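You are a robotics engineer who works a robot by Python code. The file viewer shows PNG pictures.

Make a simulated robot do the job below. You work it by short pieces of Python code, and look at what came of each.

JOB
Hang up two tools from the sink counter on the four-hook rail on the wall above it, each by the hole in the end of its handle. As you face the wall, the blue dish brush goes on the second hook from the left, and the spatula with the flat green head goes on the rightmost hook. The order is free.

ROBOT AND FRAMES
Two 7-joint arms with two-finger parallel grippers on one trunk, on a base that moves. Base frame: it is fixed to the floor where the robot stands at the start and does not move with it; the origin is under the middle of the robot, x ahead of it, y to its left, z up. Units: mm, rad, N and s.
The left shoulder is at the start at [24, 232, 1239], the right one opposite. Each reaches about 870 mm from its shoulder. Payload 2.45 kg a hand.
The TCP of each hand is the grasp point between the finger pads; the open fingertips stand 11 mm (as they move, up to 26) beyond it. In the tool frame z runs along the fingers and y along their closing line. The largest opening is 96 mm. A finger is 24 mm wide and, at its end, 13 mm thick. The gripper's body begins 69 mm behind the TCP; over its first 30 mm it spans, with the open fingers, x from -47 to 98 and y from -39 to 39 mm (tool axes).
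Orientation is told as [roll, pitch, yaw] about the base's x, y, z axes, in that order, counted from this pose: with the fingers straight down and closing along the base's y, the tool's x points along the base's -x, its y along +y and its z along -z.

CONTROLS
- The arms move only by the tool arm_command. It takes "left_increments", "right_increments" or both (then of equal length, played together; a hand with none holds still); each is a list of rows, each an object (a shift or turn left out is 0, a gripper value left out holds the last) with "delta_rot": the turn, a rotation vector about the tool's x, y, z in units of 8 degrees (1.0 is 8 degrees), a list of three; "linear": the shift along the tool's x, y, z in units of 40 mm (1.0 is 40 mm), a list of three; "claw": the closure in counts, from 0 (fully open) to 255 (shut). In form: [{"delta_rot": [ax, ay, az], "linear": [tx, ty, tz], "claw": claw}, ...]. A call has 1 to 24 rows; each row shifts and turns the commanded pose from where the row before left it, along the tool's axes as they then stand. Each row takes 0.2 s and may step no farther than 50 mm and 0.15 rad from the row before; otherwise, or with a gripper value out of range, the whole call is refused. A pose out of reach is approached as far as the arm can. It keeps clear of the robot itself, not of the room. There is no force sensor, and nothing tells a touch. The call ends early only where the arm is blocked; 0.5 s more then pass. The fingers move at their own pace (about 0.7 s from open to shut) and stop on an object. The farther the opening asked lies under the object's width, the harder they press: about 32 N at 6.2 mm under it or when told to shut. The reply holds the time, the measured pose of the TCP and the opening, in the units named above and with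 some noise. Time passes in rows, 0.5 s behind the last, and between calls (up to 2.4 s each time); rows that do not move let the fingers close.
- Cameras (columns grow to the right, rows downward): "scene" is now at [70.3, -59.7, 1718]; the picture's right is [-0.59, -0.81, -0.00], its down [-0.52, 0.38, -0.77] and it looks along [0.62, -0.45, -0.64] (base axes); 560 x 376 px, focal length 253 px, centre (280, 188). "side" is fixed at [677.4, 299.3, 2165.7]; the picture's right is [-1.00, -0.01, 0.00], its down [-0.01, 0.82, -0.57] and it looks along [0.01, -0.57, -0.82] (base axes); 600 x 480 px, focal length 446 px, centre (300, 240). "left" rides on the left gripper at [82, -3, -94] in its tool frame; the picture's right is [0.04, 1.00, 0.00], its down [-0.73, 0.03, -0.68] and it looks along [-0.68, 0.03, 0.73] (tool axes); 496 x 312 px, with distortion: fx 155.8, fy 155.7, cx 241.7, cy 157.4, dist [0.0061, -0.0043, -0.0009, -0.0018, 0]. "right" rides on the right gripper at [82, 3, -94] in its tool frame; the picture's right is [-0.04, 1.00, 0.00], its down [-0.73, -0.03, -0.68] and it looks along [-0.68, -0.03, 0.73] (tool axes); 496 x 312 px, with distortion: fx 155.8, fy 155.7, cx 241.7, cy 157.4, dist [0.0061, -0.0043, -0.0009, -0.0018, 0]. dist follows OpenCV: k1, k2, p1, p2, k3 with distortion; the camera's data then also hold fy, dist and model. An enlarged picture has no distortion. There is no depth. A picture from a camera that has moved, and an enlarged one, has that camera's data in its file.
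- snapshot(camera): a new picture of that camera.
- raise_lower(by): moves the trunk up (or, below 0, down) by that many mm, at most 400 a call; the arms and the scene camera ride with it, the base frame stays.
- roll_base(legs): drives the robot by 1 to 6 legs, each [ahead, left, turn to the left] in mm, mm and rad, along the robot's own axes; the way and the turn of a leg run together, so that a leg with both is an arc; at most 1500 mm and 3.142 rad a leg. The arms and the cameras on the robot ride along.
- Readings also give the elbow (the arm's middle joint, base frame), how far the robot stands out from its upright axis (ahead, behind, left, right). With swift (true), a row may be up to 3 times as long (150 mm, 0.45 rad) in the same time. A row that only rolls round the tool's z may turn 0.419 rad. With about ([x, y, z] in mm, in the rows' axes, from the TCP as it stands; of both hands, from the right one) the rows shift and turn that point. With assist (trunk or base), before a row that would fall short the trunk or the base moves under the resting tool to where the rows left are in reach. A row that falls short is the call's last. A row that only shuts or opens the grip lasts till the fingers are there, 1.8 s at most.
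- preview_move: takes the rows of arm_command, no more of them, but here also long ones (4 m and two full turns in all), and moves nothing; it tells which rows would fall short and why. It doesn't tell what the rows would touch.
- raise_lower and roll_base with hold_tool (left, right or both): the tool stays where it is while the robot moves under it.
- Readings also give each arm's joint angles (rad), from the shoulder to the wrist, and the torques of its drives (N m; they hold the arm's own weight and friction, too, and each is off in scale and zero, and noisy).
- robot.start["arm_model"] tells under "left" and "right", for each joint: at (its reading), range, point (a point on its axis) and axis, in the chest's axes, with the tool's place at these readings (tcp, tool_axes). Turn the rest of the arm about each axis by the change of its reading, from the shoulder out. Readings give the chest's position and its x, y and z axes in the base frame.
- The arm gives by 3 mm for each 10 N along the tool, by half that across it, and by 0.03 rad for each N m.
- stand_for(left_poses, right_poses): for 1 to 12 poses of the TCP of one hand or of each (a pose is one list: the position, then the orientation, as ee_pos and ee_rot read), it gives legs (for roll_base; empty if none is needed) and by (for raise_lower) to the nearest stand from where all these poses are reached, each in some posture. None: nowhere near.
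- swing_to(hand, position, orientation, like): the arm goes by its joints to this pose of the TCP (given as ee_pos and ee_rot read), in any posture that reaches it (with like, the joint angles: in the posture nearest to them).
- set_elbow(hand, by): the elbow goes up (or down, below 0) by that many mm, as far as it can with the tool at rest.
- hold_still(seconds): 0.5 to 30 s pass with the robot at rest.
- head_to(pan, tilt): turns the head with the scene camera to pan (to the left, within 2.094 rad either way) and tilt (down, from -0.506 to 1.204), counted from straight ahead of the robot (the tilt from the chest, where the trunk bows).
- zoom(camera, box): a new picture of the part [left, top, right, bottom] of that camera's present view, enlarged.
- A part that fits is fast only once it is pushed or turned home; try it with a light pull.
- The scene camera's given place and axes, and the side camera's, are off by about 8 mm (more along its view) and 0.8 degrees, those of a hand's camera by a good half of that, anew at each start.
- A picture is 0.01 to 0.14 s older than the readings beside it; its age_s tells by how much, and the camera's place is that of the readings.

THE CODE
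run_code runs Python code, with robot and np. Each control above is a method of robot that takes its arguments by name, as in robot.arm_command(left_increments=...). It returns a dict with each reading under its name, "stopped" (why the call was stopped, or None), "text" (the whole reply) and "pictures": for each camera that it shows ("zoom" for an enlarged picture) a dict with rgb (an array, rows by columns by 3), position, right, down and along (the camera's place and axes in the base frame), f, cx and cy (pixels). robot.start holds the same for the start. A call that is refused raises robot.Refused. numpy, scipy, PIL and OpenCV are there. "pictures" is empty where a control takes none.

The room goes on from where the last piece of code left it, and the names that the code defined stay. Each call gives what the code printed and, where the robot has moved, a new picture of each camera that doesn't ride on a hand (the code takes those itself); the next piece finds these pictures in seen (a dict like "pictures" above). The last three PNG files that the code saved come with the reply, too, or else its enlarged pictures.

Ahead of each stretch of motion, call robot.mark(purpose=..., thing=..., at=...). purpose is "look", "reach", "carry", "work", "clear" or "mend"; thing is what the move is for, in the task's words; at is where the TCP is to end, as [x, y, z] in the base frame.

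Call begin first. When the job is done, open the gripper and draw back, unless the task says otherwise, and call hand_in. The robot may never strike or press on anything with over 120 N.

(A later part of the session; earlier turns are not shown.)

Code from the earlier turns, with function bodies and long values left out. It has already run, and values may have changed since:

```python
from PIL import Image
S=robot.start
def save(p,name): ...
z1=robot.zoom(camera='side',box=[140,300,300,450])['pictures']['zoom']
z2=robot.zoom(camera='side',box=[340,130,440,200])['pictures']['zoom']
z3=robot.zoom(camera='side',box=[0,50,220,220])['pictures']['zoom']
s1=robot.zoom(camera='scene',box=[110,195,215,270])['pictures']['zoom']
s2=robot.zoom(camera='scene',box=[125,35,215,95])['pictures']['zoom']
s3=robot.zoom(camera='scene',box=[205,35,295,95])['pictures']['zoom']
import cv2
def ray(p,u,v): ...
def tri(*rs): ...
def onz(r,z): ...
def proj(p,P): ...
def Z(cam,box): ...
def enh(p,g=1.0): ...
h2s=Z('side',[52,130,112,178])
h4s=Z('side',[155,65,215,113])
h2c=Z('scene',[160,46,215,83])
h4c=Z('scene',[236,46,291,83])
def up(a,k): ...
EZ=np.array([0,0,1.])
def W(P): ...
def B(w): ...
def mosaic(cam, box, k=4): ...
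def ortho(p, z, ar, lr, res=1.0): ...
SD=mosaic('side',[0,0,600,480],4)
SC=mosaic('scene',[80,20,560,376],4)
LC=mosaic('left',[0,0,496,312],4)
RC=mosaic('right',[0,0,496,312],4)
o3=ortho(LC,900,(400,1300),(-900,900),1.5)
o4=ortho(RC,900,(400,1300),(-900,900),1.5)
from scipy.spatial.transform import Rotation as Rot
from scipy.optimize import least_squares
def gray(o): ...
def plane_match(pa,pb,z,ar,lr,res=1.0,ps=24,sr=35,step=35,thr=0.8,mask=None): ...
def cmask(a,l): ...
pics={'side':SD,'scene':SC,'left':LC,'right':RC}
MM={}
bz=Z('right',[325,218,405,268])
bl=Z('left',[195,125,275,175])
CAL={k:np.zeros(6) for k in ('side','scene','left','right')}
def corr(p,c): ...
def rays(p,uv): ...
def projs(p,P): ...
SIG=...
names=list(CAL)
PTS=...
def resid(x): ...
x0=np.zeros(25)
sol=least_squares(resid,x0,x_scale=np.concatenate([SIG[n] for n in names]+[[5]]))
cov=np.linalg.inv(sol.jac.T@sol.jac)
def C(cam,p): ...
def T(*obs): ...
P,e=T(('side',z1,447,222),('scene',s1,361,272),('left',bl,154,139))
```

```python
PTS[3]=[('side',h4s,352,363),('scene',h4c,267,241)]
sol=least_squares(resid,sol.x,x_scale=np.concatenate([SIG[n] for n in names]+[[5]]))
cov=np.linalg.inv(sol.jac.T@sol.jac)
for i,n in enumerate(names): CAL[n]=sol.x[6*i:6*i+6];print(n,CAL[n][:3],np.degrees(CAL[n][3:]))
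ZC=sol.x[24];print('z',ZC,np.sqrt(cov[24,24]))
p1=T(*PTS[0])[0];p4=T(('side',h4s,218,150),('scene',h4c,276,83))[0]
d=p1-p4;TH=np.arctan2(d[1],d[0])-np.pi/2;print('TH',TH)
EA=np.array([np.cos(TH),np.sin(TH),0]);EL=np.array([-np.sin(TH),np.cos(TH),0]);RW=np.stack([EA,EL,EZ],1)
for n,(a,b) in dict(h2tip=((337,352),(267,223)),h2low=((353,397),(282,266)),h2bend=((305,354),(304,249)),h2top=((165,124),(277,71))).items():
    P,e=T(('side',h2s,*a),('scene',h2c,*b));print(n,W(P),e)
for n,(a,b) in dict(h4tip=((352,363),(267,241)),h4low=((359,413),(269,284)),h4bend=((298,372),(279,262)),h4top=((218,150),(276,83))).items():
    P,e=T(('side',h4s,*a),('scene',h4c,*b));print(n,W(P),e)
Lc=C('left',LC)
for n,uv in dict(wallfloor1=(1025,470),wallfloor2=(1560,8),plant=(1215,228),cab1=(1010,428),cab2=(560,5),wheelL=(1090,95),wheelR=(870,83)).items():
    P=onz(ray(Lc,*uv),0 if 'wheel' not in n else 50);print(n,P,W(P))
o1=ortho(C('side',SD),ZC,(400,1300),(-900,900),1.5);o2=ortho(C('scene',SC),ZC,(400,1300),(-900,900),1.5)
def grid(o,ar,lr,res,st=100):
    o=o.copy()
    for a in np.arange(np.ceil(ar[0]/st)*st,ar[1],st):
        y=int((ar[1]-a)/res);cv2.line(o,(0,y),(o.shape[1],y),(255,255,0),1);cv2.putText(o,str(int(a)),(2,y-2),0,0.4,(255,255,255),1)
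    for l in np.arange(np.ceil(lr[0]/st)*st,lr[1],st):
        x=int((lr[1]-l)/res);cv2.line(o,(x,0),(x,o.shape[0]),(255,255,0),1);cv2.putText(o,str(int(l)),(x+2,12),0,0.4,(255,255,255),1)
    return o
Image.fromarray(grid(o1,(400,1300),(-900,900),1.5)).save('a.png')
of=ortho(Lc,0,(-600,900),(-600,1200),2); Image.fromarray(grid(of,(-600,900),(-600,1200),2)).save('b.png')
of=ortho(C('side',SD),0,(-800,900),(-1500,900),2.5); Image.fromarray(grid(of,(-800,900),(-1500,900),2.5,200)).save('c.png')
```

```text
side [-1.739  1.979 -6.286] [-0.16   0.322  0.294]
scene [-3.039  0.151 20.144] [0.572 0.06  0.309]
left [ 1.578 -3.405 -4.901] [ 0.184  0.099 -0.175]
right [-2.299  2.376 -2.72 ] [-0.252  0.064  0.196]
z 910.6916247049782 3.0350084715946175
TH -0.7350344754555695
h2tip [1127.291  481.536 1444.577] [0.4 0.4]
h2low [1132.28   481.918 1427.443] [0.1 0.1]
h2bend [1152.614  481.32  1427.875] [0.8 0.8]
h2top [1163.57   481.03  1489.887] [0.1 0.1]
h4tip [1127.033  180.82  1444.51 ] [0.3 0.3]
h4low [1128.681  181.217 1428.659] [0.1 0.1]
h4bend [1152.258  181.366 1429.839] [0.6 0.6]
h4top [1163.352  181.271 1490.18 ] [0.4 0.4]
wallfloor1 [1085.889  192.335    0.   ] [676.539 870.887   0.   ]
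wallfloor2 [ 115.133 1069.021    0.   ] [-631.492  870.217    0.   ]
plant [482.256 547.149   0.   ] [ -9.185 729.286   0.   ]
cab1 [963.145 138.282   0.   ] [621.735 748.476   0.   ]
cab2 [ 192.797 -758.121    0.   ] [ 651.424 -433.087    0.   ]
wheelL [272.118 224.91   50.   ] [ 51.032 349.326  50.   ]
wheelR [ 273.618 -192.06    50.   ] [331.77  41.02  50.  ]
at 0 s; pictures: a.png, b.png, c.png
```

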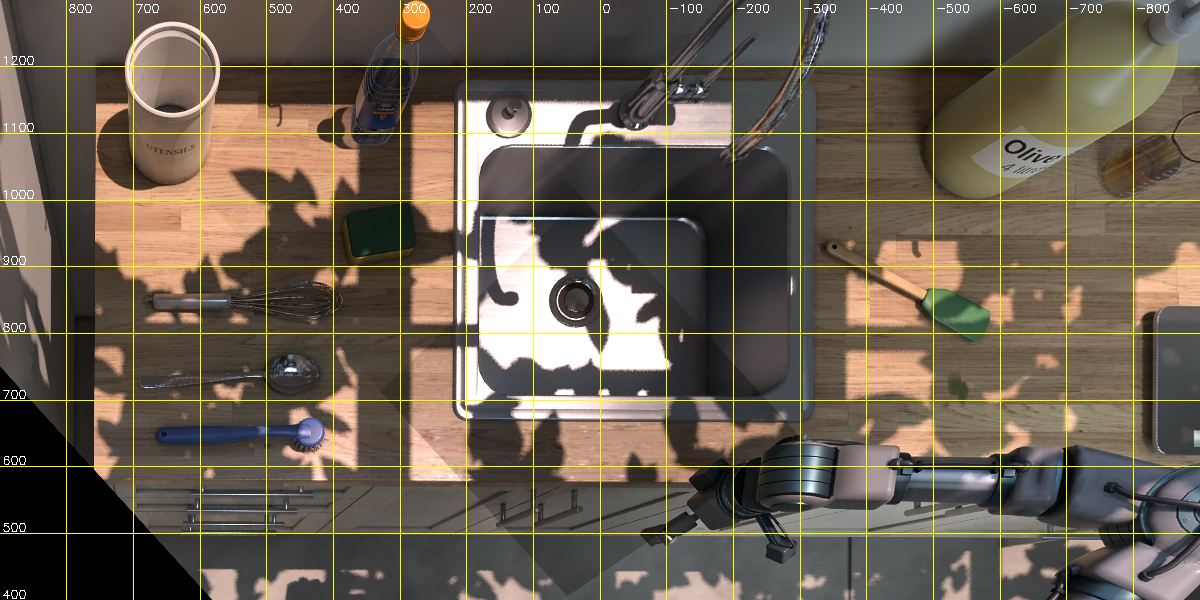

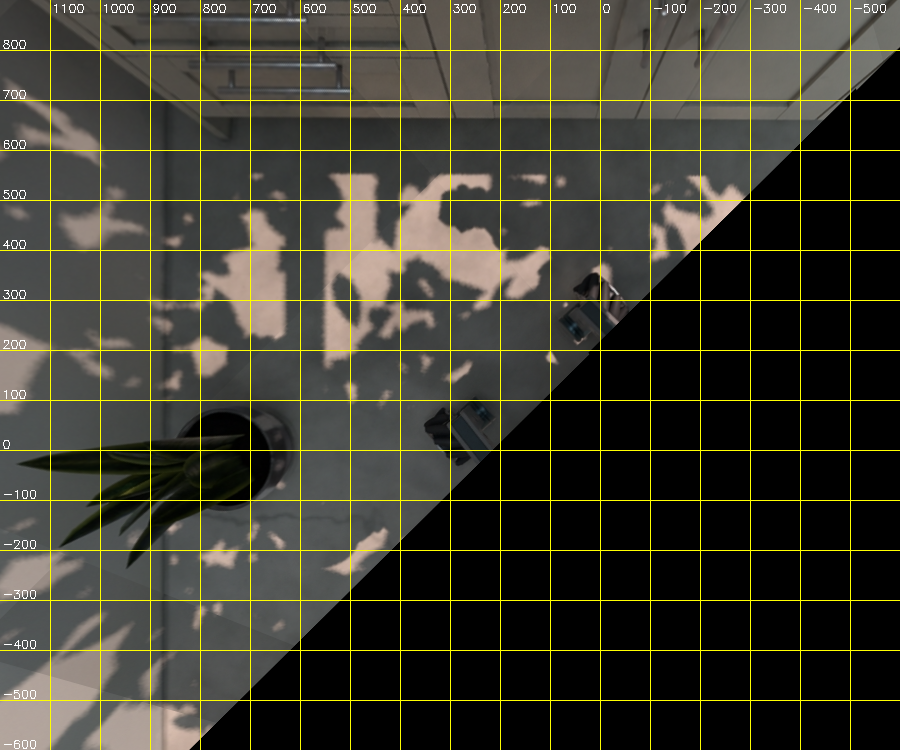

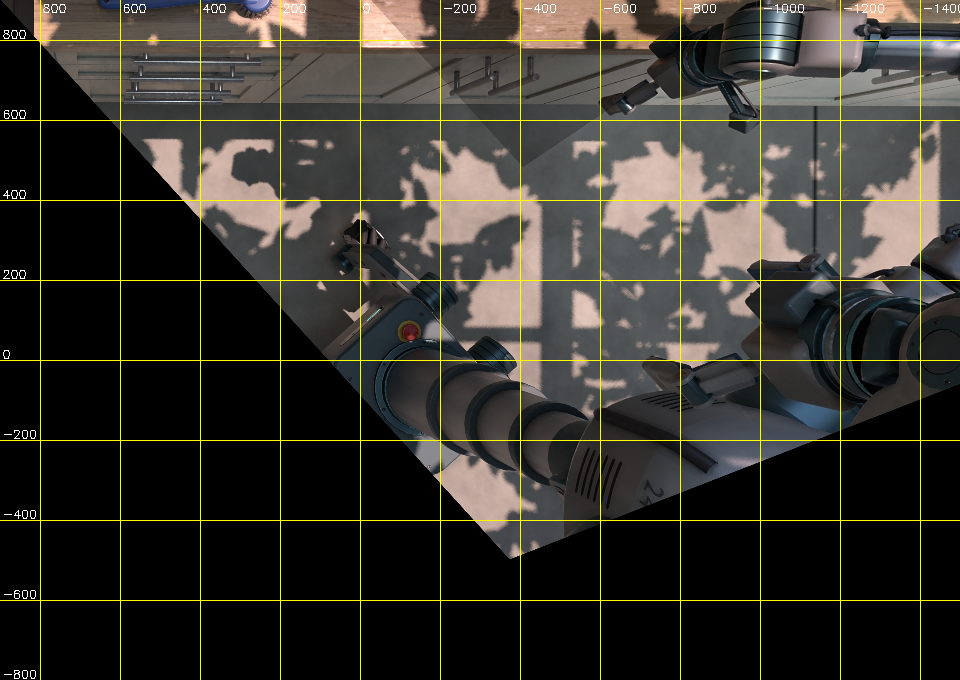

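```python
AM=S['arm_model']
R0t=np.diag([-1.,1,-1])
def rpy2R(r): return Rot.from_euler('xyz',r).as_matrix()@R0t
def R2rpy(R): return Rot.from_matrix(R@R0t.T).as_euler('xyz')
def fk(h,q,pts=False):
    m=AM[h];R=np.eye(3);t=np.zeros(3);ps=[];ax=[]
    for i in range(7):
        p=np.array(m['point'][i]);w=np.array(m['axis'][i]);w=w/np.linalg.norm(w)
        ps.append(R@p+t);ax.append(R@w)
        Ri=Rot.from_rotvec(w*(q[i]-m['at'][i])).as_matrix()
        t=R@(p-Ri@p)+t;R=R@Ri
    P=R@np.array(m['tcp'])+t;Rt=R@np.array(m['tool_axes']).T
    return (P,Rt,np.array(ps),np.array(ax)) if pts else (P,Rt)
CH0=np.array(S['chest position']);CA0=np.array(S['chest axes']).T
def chest_at(a,l,hd,up):
    Rz=Rot.from_euler('z',TH+hd).as_matrix()
    return B([a,l,up])+Rz@CH0,Rz@CA0
def ik(h,P,R,ch,q0,wq=0.002,qref=None):
    c,A=ch;Pl=A.T@(P-c);Rl=A.T@R;rg=np.array(AM[h]['range']);qref=q0 if qref is None else qref
    def f(q):
        p,r=fk(h,q);return np.concatenate([(p-Pl)/100,Rot.from_matrix(r@Rl.T).as_rotvec(),wq*(q-qref)])
    s=least_squares(f,np.clip(q0,rg[:,0]+.03,rg[:,1]-.03),bounds=(rg[:,0]+.02,rg[:,1]-.02))
    return s.x,np.linalg.norm(s.fun[:3])*100,np.linalg.norm(s.fun[3:6]),W(c+A@fk(h,s.x,True)[2][3])
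def RT(yaw,pitch,roll=0):
    # yaw (deg) of tool -x from the wall normal; pitch (deg): fingers swing from straight down towards tool -x side
    return RW@Rot.from_euler('z',yaw,degrees=True).as_matrix()@Rot.from_euler('y',-pitch,degrees=True).as_matrix()@Rot.from_euler('x',roll,degrees=True).as_matrix()@R0t
print(RW.T@RT(0,30))
qR=np.array(S['right_joint angles']);qL=np.array(S['left_joint angles'])
def hangpose(l,phi,tilt,d=100,hole=(1128,1450),off=21):
    R=RT(0,phi+tilt); ht=np.array([-d*np.cos(np.radians(tilt)),0,off+d*np.sin(np.radians(tilt))])
    return B([hole[0],l,hole[1]])-R@ht,R
ch=chest_at(300,-30,0,0)
q=ik('right',B([880,-430,937]),RT(60,10),ch,qR);print('spat',q)
ch=chest_at(300,330,0,161)
for tilt in (0,10,15):
  qq=q[0]
  for phi,hole in ((22,(1128,1455)),(25,(1130,1432)),(55,(1135,1430)),(85,(1140,1428))):
    r=ik('right',*hangpose(181,phi,tilt,hole=hole),ch,qq);qq=r[0];print(tilt,phi,r)
qm=qR*np.array([1,1,-1,1,-1,1,-1])
r=ik('left',B([648,560,945]),RT(90,10),ch,qm);print('brush',r)
qq=r[0]
for phi,hole in ((22,(1128,1455)),(25,(1130,1432)),(55,(1135,1430)),(85,(1140,1428))):
    r=ik('left',*hangpose(481,phi,12,d=90,hole=hole),ch,qq);qq=r[0];print(phi,r)
Image.fromarray(SD['rgb'][400:1500,800:1800]).save('a.png')
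Image.fromarray(SC['rgb'][380:1400,400:1300]).save('b.png')
```

```text
[[-0.866 -0.     0.5  ]
 [ 0.     1.     0.   ]
 [-0.5    0.    -0.866]]
spat (array([-1.132,  2.546,  0.277,  1.223,  2.683, -0.759, -1.162]), np.float64(1.4733757095729791), np.float64(0.022781076742978964), array([ 599.55 , -448.53 , 1328.934]))
0 22 (array([-1.132,  2.546,  1.377,  1.304,  1.589, -0.916,  0.723]), np.float64(30.404936823433694), np.float64(0.5002794555490735), array([ 601.014,  -70.684, 1516.218]))
0 25 (array([-1.132,  2.546,  1.302,  1.333,  1.567, -0.845,  0.76 ]), np.float64(29.434375713655186), np.float64(0.4564824620298814), array([ 601.66 ,  -71.122, 1514.055]))
0 55 (array([-1.132,  2.546,  1.064,  1.445,  0.993, -0.493,  1.249]), np.float64(31.731054514100737), np.float64(0.2832773849931764), array([ 602.991,  -73.387, 1507.34 ]))
0 85 (array([-1.132,  2.546,  0.88 ,  1.439,  0.083, -0.33 ,  2.065]), np.float64(72.81814129041419), np.float64(0.3499075298587655), array([ 603.265,  -75.994, 1502.414]))
10 22 (array([-1.132,  2.546,  1.369,  1.349,  1.471, -0.895,  0.796]), np.float64(23.844928698431282), np.float64(0.38252973419195063), array([ 601.092,  -70.726, 1515.976]))
10 25 (array([-1.132,  2.546,  1.29 ,  1.38 ,  1.434, -0.821,  0.851]), np.float64(22.97871415806943), np.float64(0.3447256075169551), array([ 601.748,  -71.201, 1513.728]))
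10 55 (array([-1.132,  2.546,  1.023,  1.487,  0.703, -0.483,  1.504]), np.float64(29.0509453971749), np.float64(0.2415264811909662), array([ 603.111,  -73.907, 1506.212]))
10 85 (array([-1.132,  2.546,  0.851,  1.454, -0.121, -0.37 ,  2.233]), np.float64(75.28921860285452), np.float64(0.4226131508578035), array([ 603.246,  -76.476, 1501.658]))
15 22 (array([-1.132,  2.546,  1.362,  1.374,  1.403, -0.884,  0.843]), np.float64(20.673318948956094), np.float64(0.3270838784748756), array([ 601.154,  -70.762, 1515.778]))
15 25 (array([-1.132,  2.546,  1.281,  1.406,  1.355, -0.81 ,  0.91 ]), np.float64(19.90853091877323), np.float64(0.2933149070829538), array([ 601.815,  -71.263, 1513.477]))
15 55 (array([-1.132,  2.546,  0.999,  1.507,  0.549, -0.487,  1.641]), np.float64(28.52792305247674), np.float64(0.23389129337172287), array([ 603.164,  -74.225, 1505.566]))
15 85 (array([-1.132,  2.546,  0.836,  1.461, -0.205, -0.392,  2.299]), np.float64(76.95826332069274), np.float64(0.46781913841002054), array([ 603.231,  -76.716, 1501.294]))
brush (array([-1.132,  2.546,  0.215,  2.151, -2.14 ,  0.321,  0.123]), np.float64(58.48861931647667), np.float64(0.33424419939627126), array([ 598.877,  749.153, 1489.   ]))
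22 (array([-1.132,  2.546,  1.357,  1.339, -1.693,  0.856, -2.345]), np.float64(24.85158439958054), np.float64(0.38498054880688215), array([ 601.23 ,  729.883, 1515.665]))
25 (array([-1.132,  2.546,  1.28 ,  1.369, -1.733,  0.784, -2.287]), np.float64(24.068559054559877), np.float64(0.3472758151974946), array([ 601.867,  730.369, 1513.443]))
55 (array([-1.132,  2.546,  1.024,  1.473, -2.479,  0.473, -1.613]), np.float64(29.658488916199925), np.float64(0.23920925898909057), array([ 603.162,  732.978, 1506.237]))
85 (array([-1.132,  2.546,  0.92 ,  1.427, -2.842,  0.345, -1.324]), np.float64(71.69193194635547), np.float64(0.4813647600471865), array([ 603.323,  734.458, 1503.428]))
at 0 s; pictures: a.png, b.png
```

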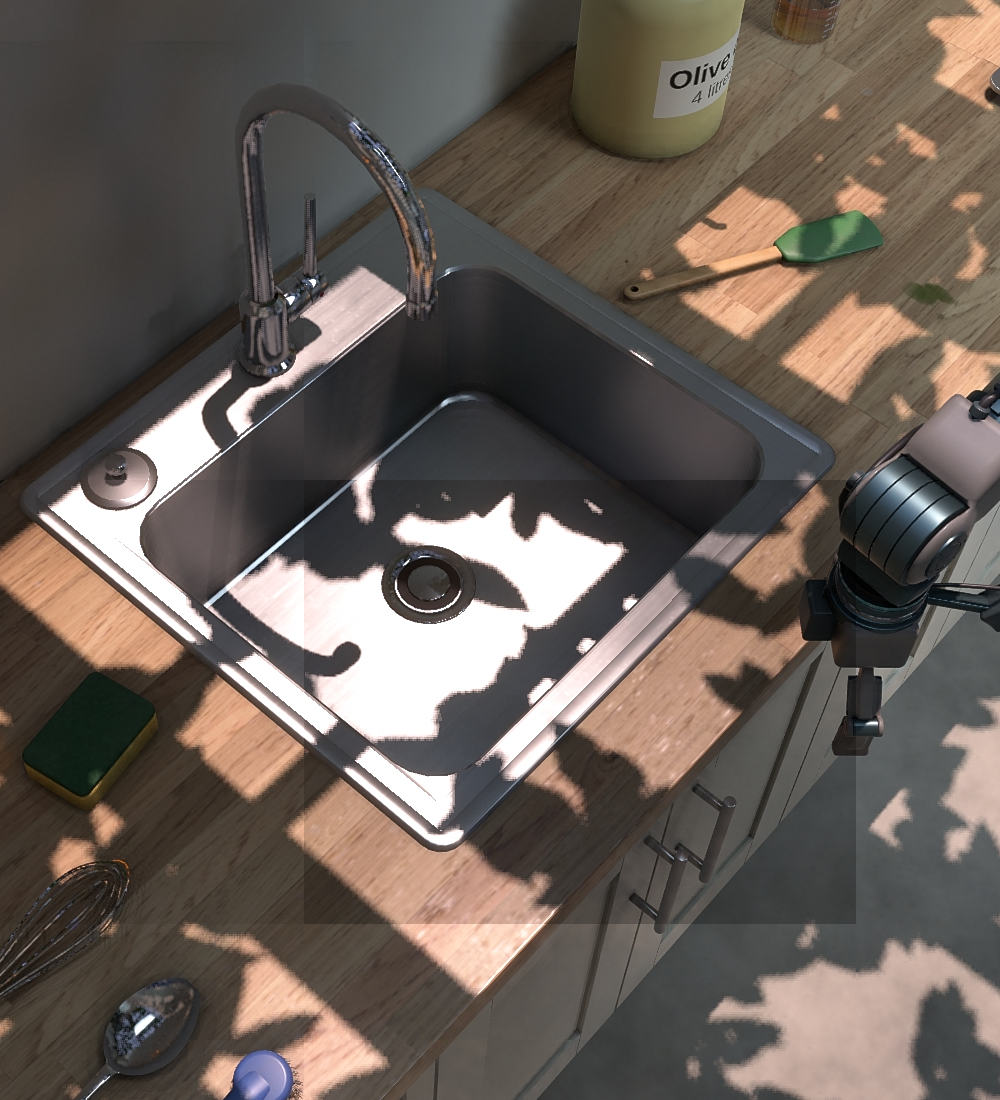

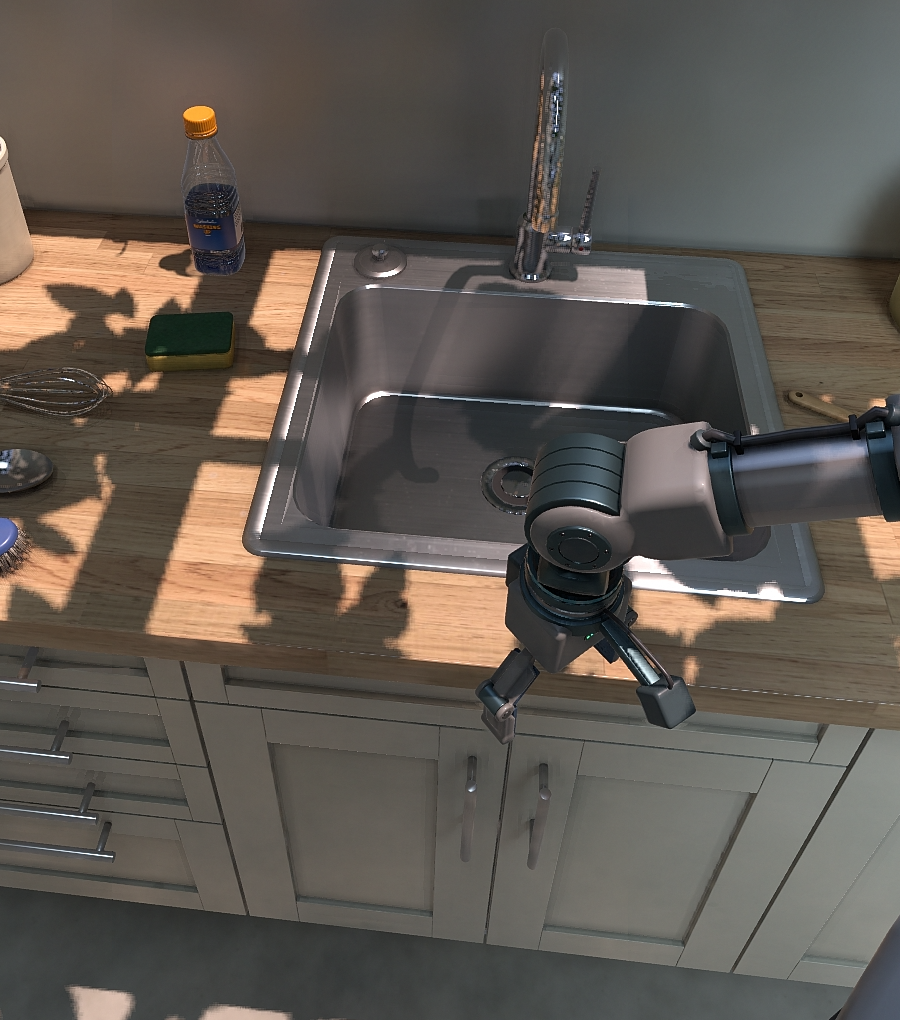

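```python
def ps(x,y): return ('side',SD,x+800,y+400)
def pc(x,y): return ('scene',SC,x+400,y+380)
for n,o in dict(handleR=(ps(729,803),pc(545,794)),handleL=(ps(681,853),pc(471,785)),spout=(ps(421,313),pc(541,238)),lever=(ps(310,196),pc(596,171)),spathole=(ps(633,290),pc(798,396)),sinkFL=(ps(441,848),pc(249,552)),taptop=(ps(290,88),pc(555,32))).items():
    P,e=T(*o);print(n,W(P),e)
for q4 in (0.035,0.3,0.5,0.8,1.0):
    q=qR.copy();q[3]=q4;_,_,p,_=fk('right',q,True);print(q4,np.linalg.norm(p[5]-p[1]))
def show(r): return f"q={np.round(r[0],2)} err={r[1]:.1f},{r[2]:.3f} elbow={np.round(r[3])}"
def sols(h,P,R,ch,n=25):
    rg=np.array(AM[h]['range']);rs=np.random.RandomState(0);out=[]
    for i in range(n):
        q0=rs.uniform(rg[:,0],rg[:,1]);r=ik(h,P,R,ch,q0,wq=0.001)
        if r[1]<1 and r[2]<0.01: out.append(r)
    return sorted(out,key=lambda r:r[3][2])
ch=chest_at(300,-30,0,0)
print('spat');[print(show(r)) for r in sols('right',B([880,-430,937]),RT(60,10),ch)]
ch=chest_at(300,330,0,161)
print('thread R');[print(show(r)) for r in sols('right',*hangpose(181,22,10),ch)]
print('end R');[print(show(r)) for r in sols('right',*hangpose(181,85,10,hole=(1140,1428)),ch)]
print('brush');[print(show(r)) for r in sols('left',B([648,560,945]),RT(90,10),ch)]
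```

```text
handleR [579.976 -84.551 683.386] [0.1 0.1]
handleL [580.552 -11.455 687.526] [1.1 1.1]
spout [ 939.543  -50.103 1106.272] [4.3 4.3]
lever [1129.261 -116.828 1067.139] [1.9 1.9]
spathole [ 925.88  -340.913  920.234] [0.5 0.5]
sinkFL [678.849 212.912 905.13 ] [1.8 1.8]
taptop [1074.941  -49.825 1261.921] [1. 1.]
0.035 660.9839745098581
0.3 661.7076781221916
0.5 654.5780835441304
0.8 631.6813125676382
1.0 608.5054935958225
spat
q=[ 0.82  0.28  0.22  1.19  0.22 -1.98 -1.3 ] err=0.0,0.000 elbow=[ 580. -363. 1030.]
q=[0.92 0.04 0.61 1.19 2.84 1.97 1.53] err=0.0,0.000 elbow=[ 609. -293. 1046.]
q=[0.92 0.04 0.61 1.19 2.84 1.97 1.53] err=0.0,0.000 elbow=[ 609. -293. 1046.]
q=[ 0.81  0.54 -0.21  1.19  0.72 -1.85 -1.03] err=0.0,0.000 elbow=[ 558. -435. 1051.]
q=[ 0.9   0.71 -0.54  1.19  1.03 -1.7  -0.9 ] err=0.0,0.000 elbow=[ 549. -475. 1085.]
q=[ 0.9   0.72 -0.55  1.19  1.04 -1.69 -0.9 ] err=0.0,0.000 elbow=[ 549. -476. 1087.]
q=[ 0.91  0.73 -0.59  1.19  1.07 -1.68 -0.89] err=0.0,0.000 elbow=[ 548. -480. 1091.]
q=[ 0.98  0.79 -0.76  1.19  1.18 -1.6  -0.85] err=0.0,0.000 elbow=[ 547. -493. 1109.]
q=[ 1.06  0.84 -0.93  1.19  1.3  -1.53 -0.83] err=0.0,0.000 elbow=[ 547. -502. 1129.]
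q=[ 1.31 -0.21  1.4   1.19 -1.12 -1.64 -1.99] err=0.0,0.000 elbow=[ 655. -220. 1150.]
q=[ 1.49 -0.21  1.72  1.19  1.75  1.46  1.09] err=0.0,0.000 elbow=[ 664. -219. 1201.]
q=[ 1.6  -0.19  1.91  1.19  1.59  1.34  1.08] err=0.0,0.000 elbow=[ 667. -227. 1232.]
q=[ 1.65  0.88 -2.    1.19 -1.25  1.12  2.31] err=0.0,0.000 elbow=[ 564. -511. 1239.]
q=[ 1.7  -0.14  2.1   1.19 -1.72 -1.23 -2.06] err=0.0,0.000 elbow=[ 667. -240. 1261.]
thread R
q=[ 1.55 -0.25  0.27  0.8  -0.37 -1.74 -0.02] err=0.0,0.000 elbow=[ 659.  175. 1415.]
q=[ 1.56 -0.   -0.36  0.8  -2.84  1.75 -2.88] err=0.0,0.000 elbow=[ 668.  109. 1418.]
q=[ 1.58 -0.32  0.45  0.8  -0.55 -1.71 -0.08] err=0.0,0.000 elbow=[ 655.  191. 1422.]
q=[ 1.58  0.04 -0.46  0.8   0.41 -1.74  0.3 ] err=0.0,0.000 elbow=[ 668.   98. 1422.]
q=[ 1.59 -0.34  0.54  0.8  -0.63 -1.69 -0.11] err=0.0,0.000 elbow=[ 652.  199. 1426.]
q=[ 1.62  0.1  -0.64  0.8  -2.55  1.7  -2.77] err=0.0,0.000 elbow=[ 667.   82. 1432.]
q=[ 1.62 -0.38  0.65  0.8  -0.74 -1.66 -0.15] err=0.0,0.000 elbow=[ 649.  208. 1433.]
q=[ 1.62 -0.38  0.66  0.8   2.4   1.66  2.98] err=0.2,0.008 elbow=[ 649.  208. 1433.]
q=[ 1.62 -0.38  0.66  0.8   2.4   1.66  2.98] err=0.2,0.008 elbow=[ 649.  208. 1433.]
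q=[ 1.62  0.11 -0.66  0.8   0.62 -1.69  0.38] err=0.0,0.000 elbow=[ 667.   80. 1434.]
q=[ 1.68  0.16 -0.87  0.8   0.82 -1.64  0.44] err=0.0,0.000 elbow=[ 664.   65. 1448.]
q=[ 1.73  0.2  -1.04  0.8  -2.17  1.58 -2.65] err=0.0,0.000 elbow=[ 660.   55. 1462.]
q=[ 1.83  0.24 -1.31  0.8  -1.92  1.48 -2.6 ] err=0.0,0.000 elbow=[ 653.   44. 1487.]
q=[ 2.11  0.21 -2.07  0.8  -1.23  1.19 -2.6 ] err=0.0,0.000 elbow=[ 628.   53. 1555.]
q=[ 2.23 -0.38  2.49  0.8   0.82  1.05  2.97] err=0.0,0.000 elbow=[ 599.  208. 1574.]
q=[ 2.23 -0.38  2.49  0.8   0.82  1.05  2.97] err=0.0,0.000 elbow=[ 599.  208. 1574.]
q=[ 2.24  0.08 -2.55  0.8  -0.72  1.02 -2.73] err=0.0,0.000 elbow=[ 612.   86. 1588.]
end R
q=[ 0.91 -0.03 -0.23  1.11  2.67  0.41 -2.55] err=0.0,0.000 elbow=[ 610.  114. 1207.]
q=[ 0.9  -0.23  0.12  1.11 -0.26 -0.32 -0.  ] err=0.0,0.000 elbow=[ 602.  174. 1209.]
q=[ 0.97  0.12 -0.5   1.11  2.62  0.49 -2.21] err=0.0,0.000 elbow=[ 619.   72. 1221.]
q=[ 0.93 -0.36  0.34  1.11 -0.05 -0.3  -0.44] err=0.0,0.000 elbow=[ 599.  207. 1222.]
q=[ 0.97  0.13 -0.52  1.11 -0.52 -0.49  0.95] err=0.0,0.000 elbow=[ 619.   69. 1223.]
q=[ 0.94 -0.38  0.39  1.11  0.   -0.3  -0.54] err=0.0,0.000 elbow=[ 599.  214. 1226.]
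q=[ 0.94 -0.38  0.39  1.11  0.   -0.3  -0.54] err=0.0,0.000 elbow=[ 599.  214. 1226.]
q=[ 0.94 -0.38  0.39  1.11  0.   -0.3  -0.54] err=0.0,0.000 elbow=[ 599.  214. 1226.]
q=[ 1.    0.17 -0.61  1.11 -0.53 -0.52  1.05] err=0.0,0.000 elbow=[ 622.   57. 1230.]
q=[ 1.07  0.25 -0.8   1.11  2.63  0.58 -1.9 ] err=0.0,0.000 elbow=[ 629.   34. 1250.]
q=[ 1.08  0.26 -0.83  1.11 -0.51 -0.58  1.26] err=0.0,0.000 elbow=[ 629.   31. 1253.]
q=[ 1.2   0.34 -1.11  1.11 -0.47 -0.66  1.49] err=0.0,0.000 elbow=[ 638.    9. 1286.]
q=[ 1.44  0.39 -1.59  1.11 -0.35 -0.76  1.85] err=0.0,0.000 elbow=[ 650.   -5. 1350.]
brush
q=[-0.    0.04 -0.15  1.99 -0.15 -1.99  1.66] err=0.0,0.000 elbow=[ 348.  573. 1055.]
q=[-0.02 -0.12 -0.03  1.99  2.82  1.95 -1.67] err=0.0,0.000 elbow=[ 343.  520. 1057.]
q=[ 0.06  0.3  -0.35  1.99  0.14 -1.99  1.97] err=0.0,0.000 elbow=[ 368.  653. 1069.]
q=[ 0.06  0.3  -0.35  1.99  0.14 -1.99  1.97] err=0.0,0.000 elbow=[ 368.  653. 1069.]
q=[ 0.   -0.38  0.17  1.99  2.58  1.83 -1.93] err=0.0,0.000 elbow=[ 350.  439. 1077.]
q=[ 0.   -0.38  0.17  1.99  2.58  1.83 -1.93] err=0.0,0.000 elbow=[ 350.  439. 1078.]
q=[ 0.   -0.38  0.17  1.99  2.58  1.83 -1.93] err=0.0,0.000 elbow=[ 350.  439. 1078.]
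q=[ 0.   -0.38  0.17  1.99 -0.56 -1.83  1.21] err=0.0,0.000 elbow=[ 350.  439. 1078.]
q=[ 0.13  0.43 -0.48  1.99 -2.84  1.95 -1.01] err=0.0,0.000 elbow=[ 386.  693. 1086.]
q=[ 0.13  0.43 -0.48  1.99 -2.84  1.95 -1.01] err=0.0,0.000 elbow=[ 386.  693. 1086.]
q=[ 0.66  0.82 -1.23  1.99  0.79 -1.63  2.67] err=0.0,0.000 elbow=[ 485.  793. 1199.]
q=[ 0.66  0.82 -1.23  1.99 -2.35  1.63 -0.47] err=0.0,0.000 elbow=[ 485.  793. 1199.]
q=[ 0.89  0.85 -1.52  1.99 -2.26  1.5  -0.35] err=0.0,0.000 elbow=[ 517.  799. 1240.]
q=[ 1.22  0.81 -1.93  1.99 -2.14  1.31 -0.21] err=0.0,0.000 elbow=[ 560.  792. 1296.]
q=[ 1.29  0.79 -2.01  1.99 -2.12  1.26 -0.18] err=0.0,0.000 elbow=[ 569.  788. 1308.]
q=[ 1.58  0.62 -2.42  1.99 -2.01  0.99 -0.02] err=0.0,0.000 elbow=[ 615.  746. 1374.]
at 0 s; pictures: none, as the robot has not moved
```

```python
HD=-TH
ch1=chest_at(225,0,HD,0);ch2=chest_at(225,400,HD,161)
sp_h=onz(ray(C('side',z2),111,285),919.5);sp_n=onz(ray(C('side',z2),328,226),919.5)
u=(sp_h-sp_n);print(W(sp_h),W(sp_n),np.linalg.norm(u));u/=np.linalg.norm(u);yawS=np.degrees(np.arctan2(W(u)[1],W(u)[0]));print(yawS)
G=sp_h-u*112;G[2]=938;print(W(G))
for r in sols('right',G,RT(yawS,0),ch1,16): print('grasp',show(r))
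pre=G+[0,0,110]
for qref in ([0.6,1.1,-1.0,1.3,1.2,-1.5,-0.8],[0.3,1.3,-0.8,1.3,1.2,-1.5,-0.8],qR):
    r=ik('right',pre,RT(yawS,0),ch1,np.array(qref,float));print('pre',show(r))
    c,A=ch1
    for s in np.linspace(0,1,6):
        P,R,p,_=fk('right',qR+(r[0]-qR)*s,True);print('   ',np.round(W(c+A@P)),np.round(RW.T@A@R[:,2],2),np.round(W(c+A@p[3])))
q=np.array([1.2,0.8,-1,1,1,-1.5,0])
for phi,hole in ((18,(1128,1465)),(20,(1130,1432)),(55,(1135,1430)),(85,(1140,1428))):
    r=ik('right',*hangpose(181,phi,0,d=112,hole=hole),ch2,q);q=r[0];print('h4',phi,show(r))
r=ik('right',B([648,570,945]),RT(90,10),ch2,q);q=r[0];print('brush',show(r))
for phi,hole in ((18,(1128,1465)),(20,(1130,1432)),(55,(1135,1430)),(85,(1140,1428))):
    r=ik('right',*hangpose(481,phi,15,d=85,hole=hole,off=15),ch2,q);q=r[0];print('h2',phi,show(r))
```

```text
[ 925.936 -342.745  919.5  ] [ 854.192 -478.354  919.5  ] 153.4176655715701
62.118996088085666
[ 873.56  -441.744  938.   ]
grasp q=[ 0.69  0.64  1.36  1.31 -0.59 -1.99 -1.99] err=0.0,0.000 elbow=[ 675. -216. 1040.]
grasp q=[-0.25  0.94  0.99  1.31 -2.38  1.92  1.97] err=0.0,0.000 elbow=[ 571. -395. 1058.]
grasp q=[-0.28  0.95  0.99  1.31  0.79 -1.91 -1.16] err=0.0,0.000 elbow=[ 569. -398. 1061.]
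grasp q=[0.91 0.62 1.48 1.31 2.26 1.86 1.  ] err=0.0,0.000 elbow=[ 701. -184. 1074.]
grasp q=[ 1.31  0.62  1.71  1.31 -1.34 -1.54 -2.3 ] err=0.0,0.000 elbow=[ 735. -156. 1161.]
grasp q=[ 1.42  0.64  1.77  1.31 -1.47 -1.44 -2.31] err=0.0,0.000 elbow=[ 740. -156. 1189.]
grasp q=[ 1.13  1.86 -1.61  1.31 -1.3   1.15  2.18] err=0.0,0.000 elbow=[ 580. -448. 1267.]
grasp q=[ 1.82  0.74  1.97  1.31 -1.92 -1.09 -2.27] err=0.0,0.000 elbow=[ 739. -187. 1281.]
grasp q=[-1.07  2.32 -1.07  1.31 -2.24 -0.91 -2.15] err=0.0,0.000 elbow=[ 726. -224. 1324.]
grasp q=[2.08 0.83 2.07 1.31 0.87 0.9  1.  ] err=0.0,0.000 elbow=[ 724. -227. 1326.]
grasp q=[ 2.95  1.13  2.14  1.31  2.7  -0.77 -1.35] err=0.0,0.000 elbow=[ 646. -367. 1354.]
grasp q=[-0.7   2.18 -0.98  1.31 -2.84 -0.74 -1.82] err=0.0,0.000 elbow=[ 692. -291. 1358.]
grasp q=[-0.38  2.07 -0.97  1.31 -0.2   0.73  1.64] err=0.0,0.000 elbow=[ 662. -342. 1360.]
grasp q=[2.54 1.   2.17 1.31 0.15 0.73 1.42] err=0.0,0.000 elbow=[ 683. -307. 1361.]
pre q=[ 1.    1.96 -1.26  1.35  1.83 -1.39 -0.95] err=0.0,0.000 elbow=[ 559. -454. 1302.]
    [ 741.  -62. 1000.] [ 0.  0. -1.] [ 671. -342. 1339.]
    [ 811. -123. 1024.] [ 0.06 -0.05 -1.  ] [ 648. -365. 1351.]
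    [ 861. -200. 1048.] [ 0.09 -0.09 -0.99] [ 624. -390. 1353.]
    [ 886. -284. 1064.] [ 0.08 -0.09 -0.99] [ 600. -415. 1345.]
    [ 889. -368. 1065.] [ 0.04 -0.06 -1.  ] [ 578. -437. 1328.]
    [ 874. -442. 1048.] [-0. -0. -1.] [ 559. -454. 1302.]
pre q=[ 0.82  1.99 -1.19  1.35  1.93 -1.32 -0.97] err=0.0,0.000 elbow=[ 563. -447. 1323.]
    [ 741.  -62. 1000.] [ 0.  0. -1.] [ 671. -342. 1339.]
    [ 806. -120. 1017.] [ 0.04 -0.05 -1.  ] [ 651. -362. 1351.]
    [ 854. -194. 1036.] [ 0.05 -0.08 -1.  ] [ 629. -384. 1356.]
    [ 881. -276. 1051.] [ 0.04 -0.08 -1.  ] [ 607. -406. 1353.]
    [ 887. -362. 1056.] [ 0.02 -0.06 -1.  ] [ 584. -428. 1342.]
    [ 874. -442. 1048.] [-0. -0. -1.] [ 563. -447. 1323.]
pre q=[ 0.46  2.06 -1.09  1.35  2.18 -1.15 -1.07] err=0.0,0.000 elbow=[ 576. -422. 1367.]
    [ 741.  -62. 1000.] [ 0.  0. -1.] [ 671. -342. 1339.]
    [ 792. -117. 1002.] [-0.02 -0.05 -1.  ] [ 657. -354. 1352.]
    [ 835. -185. 1010.] [-0.04 -0.07 -1.  ] [ 640. -369. 1362.]
    [ 864. -264. 1022.] [-0.05 -0.06 -1.  ] [ 621. -385. 1368.]
    [ 878. -351. 1036.] [-0.03 -0.03 -1.  ] [ 599. -403. 1370.]
    [ 874. -442. 1048.] [-0. -0. -1.] [ 576. -422. 1367.]
h4 18 q=[ 1.83  1.19 -0.99  1.    1.01 -1.99  0.33] err=0.0,0.000 elbow=[ 712.  109. 1450.]
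h4 20 q=[ 1.7   1.29 -0.99  1.13  1.1  -1.88  0.41] err=0.0,0.000 elbow=[ 703.   83. 1429.]
h4 55 q=[ 1.5   1.64 -1.29  1.64  0.91 -1.07  0.86] err=0.0,0.000 elbow=[ 635.   -7. 1406.]
h4 85 q=[ 1.33  1.59 -1.5   1.56 -0.08 -0.7   1.76] err=0.0,0.000 elbow=[ 646.    3. 1395.]
brush q=[ 1.2   0.73 -1.83  1.81  1.06 -0.99  0.41] err=0.0,0.000 elbow=[ 725.  258. 1288.]
h2 18 q=[ 1.97  0.72 -1.55  0.9   1.18 -1.59  0.83] err=0.0,0.000 elbow=[ 727.  265. 1502.]
h2 20 q=[ 1.91  0.79 -1.57  1.03  1.15 -1.53  0.92] err=0.0,0.000 elbow=[ 733.  247. 1483.]
h2 55 q=[ 1.72  0.96 -1.67  1.44  0.45 -1.25  1.42] err=0.0,0.000 elbow=[ 739.  195. 1426.]
h2 85 q=[ 1.55  0.88 -1.8   1.23 -0.25 -1.15  1.94] err=0.0,0.000 elbow=[ 743.  224. 1382.]
at 0 s; pictures: none, as the robot has not moved
```

```python
def pose(r,h='right'): return np.array(r[h+'_ee_pos'],float),rpy2R(r[h+'_ee_rot'])
robot.mark(purpose='reach',thing='spatula with the flat green head',at=[float(v) for v in G])
d=B([222,0,0])
r=robot.roll_base(legs=[[float(d[0]),float(d[1]),0.0]])
print(r['text']);last=r
```

```text
t: 2.3
left_ee_pos: [476.9, -157.8, 1516.3]
left_ee_rot: [0.002, 0.001, -0.004]
left_finger_gap: 95.8
left_joint angles: [2.852, 0.026, -2.042, 0.988, -0.316, 2.011, -2.203]
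left_joint torques: [10.84, 6.11, 1.26, -5.69, -0.09, -0.14, -0.05]
left_elbow: [303.4, 62.0, 1559.8]
right_ee_pos: [503.0, -547.0, 997.7]
right_ee_rot: [0.003, 0.001, -0.006]
right_finger_gap: 95.9
right_joint angles: [-0.389, 1.929, 0.113, 2.194, 1.67, -1.129, 0.695]
right_joint torques: [10.58, 9.64, 7.36, -0.94, -0.08, -0.11, 0.12]
right_elbow: [257.9, -701.9, 1340.0]
trunk travel left (down, up): [-406.0, 161.0]
robot x, y, heading: [164.7, -145.6, -0.003]
stands out: [397.0, 304.0, 296.0, 637.0]
chest position: [170.1, -152.8, 1237.1]
chest axes: [[0.9998, -0.0053, -0.0191], [0.0053, 1.0, 0.0034], [0.0191, -0.0035, 0.9998]]
head pan, tilt: [-0.628, 0.691]
at 2 s; pictures: scene, side
```

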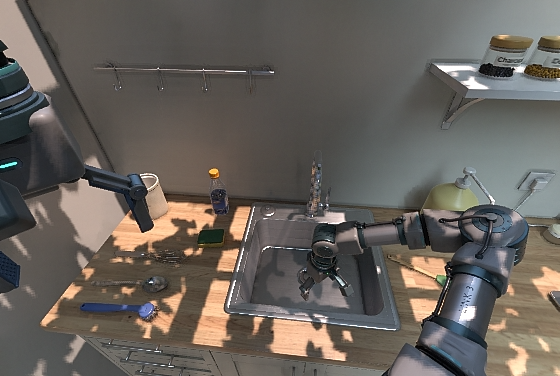

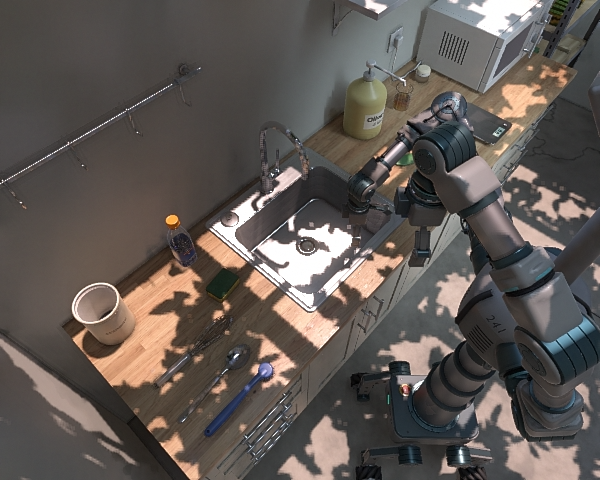

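```python
SC1=mosaic('scene',[30,40,560,376],4);LC1=mosaic('left',[0,0,496,312],4);RC1=mosaic('right',[0,0,496,312],4)
for n,p in (('scene',SC1),('left',LC1),('right',RC1)):
    ms=plane_match(C('side',SD),C(n,p),ZC,(520,1280),(-1000,820),mask=cmask,step=30,sr=15)
    d=np.array([W(m[3]-m[2]) for m in ms]);print(n,len(d),np.median(d,0),d.std(0))
from scipy.spatial.transform import Slerp
from scipy.interpolate import CubicSpline
def path_rows(P0,R0,poses,claws=None):
    rows=[];P,R=P0,R0
    for i,(Pn,Rn) in enumerate(poses):
        row={'linear':[float(v) for v in R.T@(Pn-P)/40],'delta_rot':[float(v) for v in Rot.from_matrix(R.T@Rn).as_rotvec()/np.radians(8)]}
        if claws is not None and claws[i] is not None: row['claw']=int(claws[i])
        rows.append(row);P,R=Pn,Rn
    return rows
def smooth(P0,R0,way,vmax=42,wmax=0.13,nmin=2,ease=True):
    Ps=np.array([P0]+[w[0] for w in way]);Rs=Rot.from_matrix(np.array([R0]+[w[1] for w in way]))
    seg=np.array([max(np.linalg.norm(Ps[i+1]-Ps[i])/vmax,(Rs[i].inv()*Rs[i+1]).magnitude()/wmax,1e-3) for i in range(len(way))])
    t=np.concatenate([[0],np.cumsum(seg)])
    cs=CubicSpline(t,Ps,bc_type='natural');sl=Slerp(t,Rs)
    n=max(nmin,int(np.ceil(t[-1]))+(1 if ease else 0))
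    while True:
        w=np.ones(n)
        if ease and n>2: w[0]=0.6;w[-1]=0.5
        s=np.minimum(np.cumsum(w)/w.sum()*t[-1],t[-1])
        out=[(cs(x),sl(x).as_matrix()) for x in s]
        rr=path_rows(P0,R0,out)
        if max(np.linalg.norm(r['linear'])*40 for r in rr)<48 and max(np.linalg.norm(r['delta_rot'])*np.radians(8) for r in rr)<0.145: return out
        n+=1
def now(n=1):
    r=robot.snapshot(camera='right');return r
rr=now();print(rr.keys())
P0,R0=pose(last)
pre=G+[0,0,115]
pp=smooth(P0,R0,[(pre,RT(yawS,0))])
rows=path_rows(P0,R0,pp,[90]*len(pp));print(len(rows))
print(robot.preview_move(right_increments=rows)['text'])
Image.fromarray(SC1['rgb'][760:1100,1380:1800]).resize((1260,1020),Image.BICUBIC).save('a.png')
```

```text
scene 120 [-0.575  0.098  0.   ] [1.165 0.802 0.   ]
left 81 [-2.215 -1.108  0.   ] [0.428 0.608 0.   ]
right 26 [ 1.461 -5.367  0.   ] [2.176 0.82  0.   ]
dict_keys(['stopped', 'text', 'taken', 'pictures'])
11
every row is in reach
at 2 s; pictures: scene, side, a.png
```

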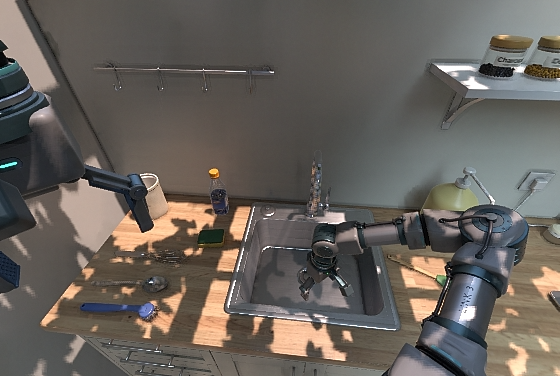

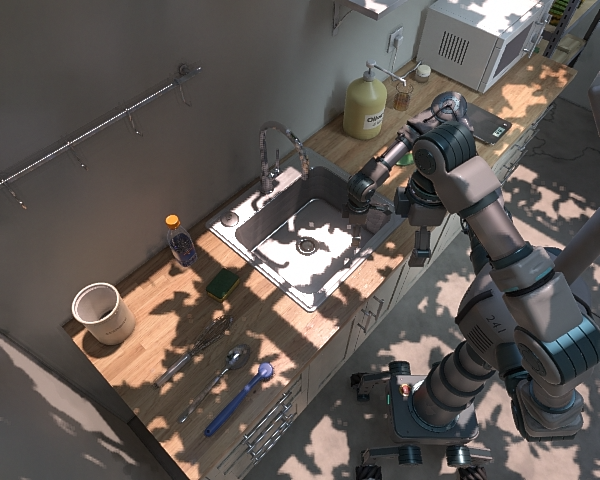

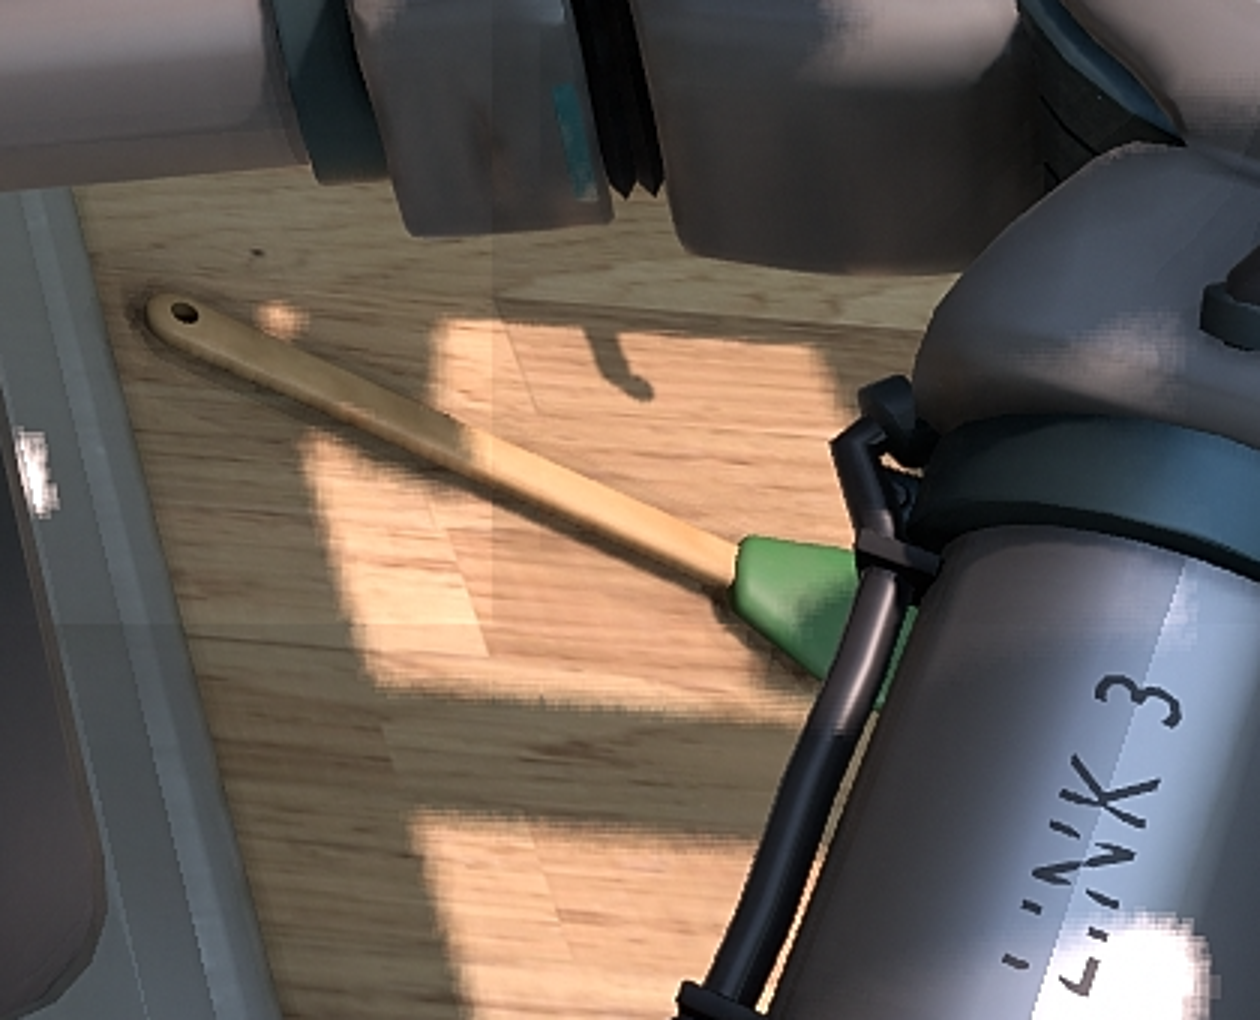

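```python
pre=G+[0,0,105]
def L(v): return [float(x) for x in v]
r=robot.swing_to(hand='right',position=L(pre),orientation=L(R2rpy(RT(yawS,0))),like=[1.1,1.92,-1.3,1.35,1.75,-1.42,-0.95])
print(r['text']);last=r
CMD=(pre.copy(),RT(yawS,0))
print(W(pose(r)[0]),W(pre),Rot.from_matrix(CMD[1].T@pose(r)[1]).as_rotvec())
RC2=mosaic('right',[0,0,496,312],4);RC2['pose']=pose(r)
Image.fromarray(RC2['rgb']).save('a.png')
```

```text
t: 6.2
left_ee_pos: [475.7, -155.8, 1515.2]
left_ee_rot: [0.0, 0.001, -0.004]
left_finger_gap: 95.8
left_joint angles: [2.85, 0.031, -2.044, 0.991, -0.318, 2.009, -2.204]
left_joint torques: [10.77, 4.9, 1.41, -5.98, -0.05, -0.06, -0.05]
left_elbow: [307.0, 64.5, 1560.6]
right_ee_pos: [352.0, -912.6, 1043.5]
right_ee_rot: [-0.003, 0.0, 0.349]
right_finger_gap: 95.9
right_joint angles: [1.068, 1.946, -1.279, 1.36, 1.791, -1.414, -0.927]
right_joint torques: [2.21, 8.33, 8.31, -2.26, 0.0, -0.13, 0.04]
right_elbow: [104.2, -707.8, 1296.0]
trunk travel left (down, up): [-406.0, 161.0]
robot x, y, heading: [160.1, -149.1, -0.01]
stands out: [367.0, 304.0, 295.0, 831.0]
chest position: [168.0, -153.2, 1238.8]
chest axes: [[0.9998, -0.0052, -0.0185], [0.0053, 1.0, 0.004], [0.0184, -0.0041, 0.9998]]
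head pan, tilt: [-0.628, 0.691]
[ 873.117 -440.918 1043.5  ] [ 873.56  -441.744 1043.   ] [0.003 0.    0.   ]
at 6 s; pictures: scene, side, a.png
```

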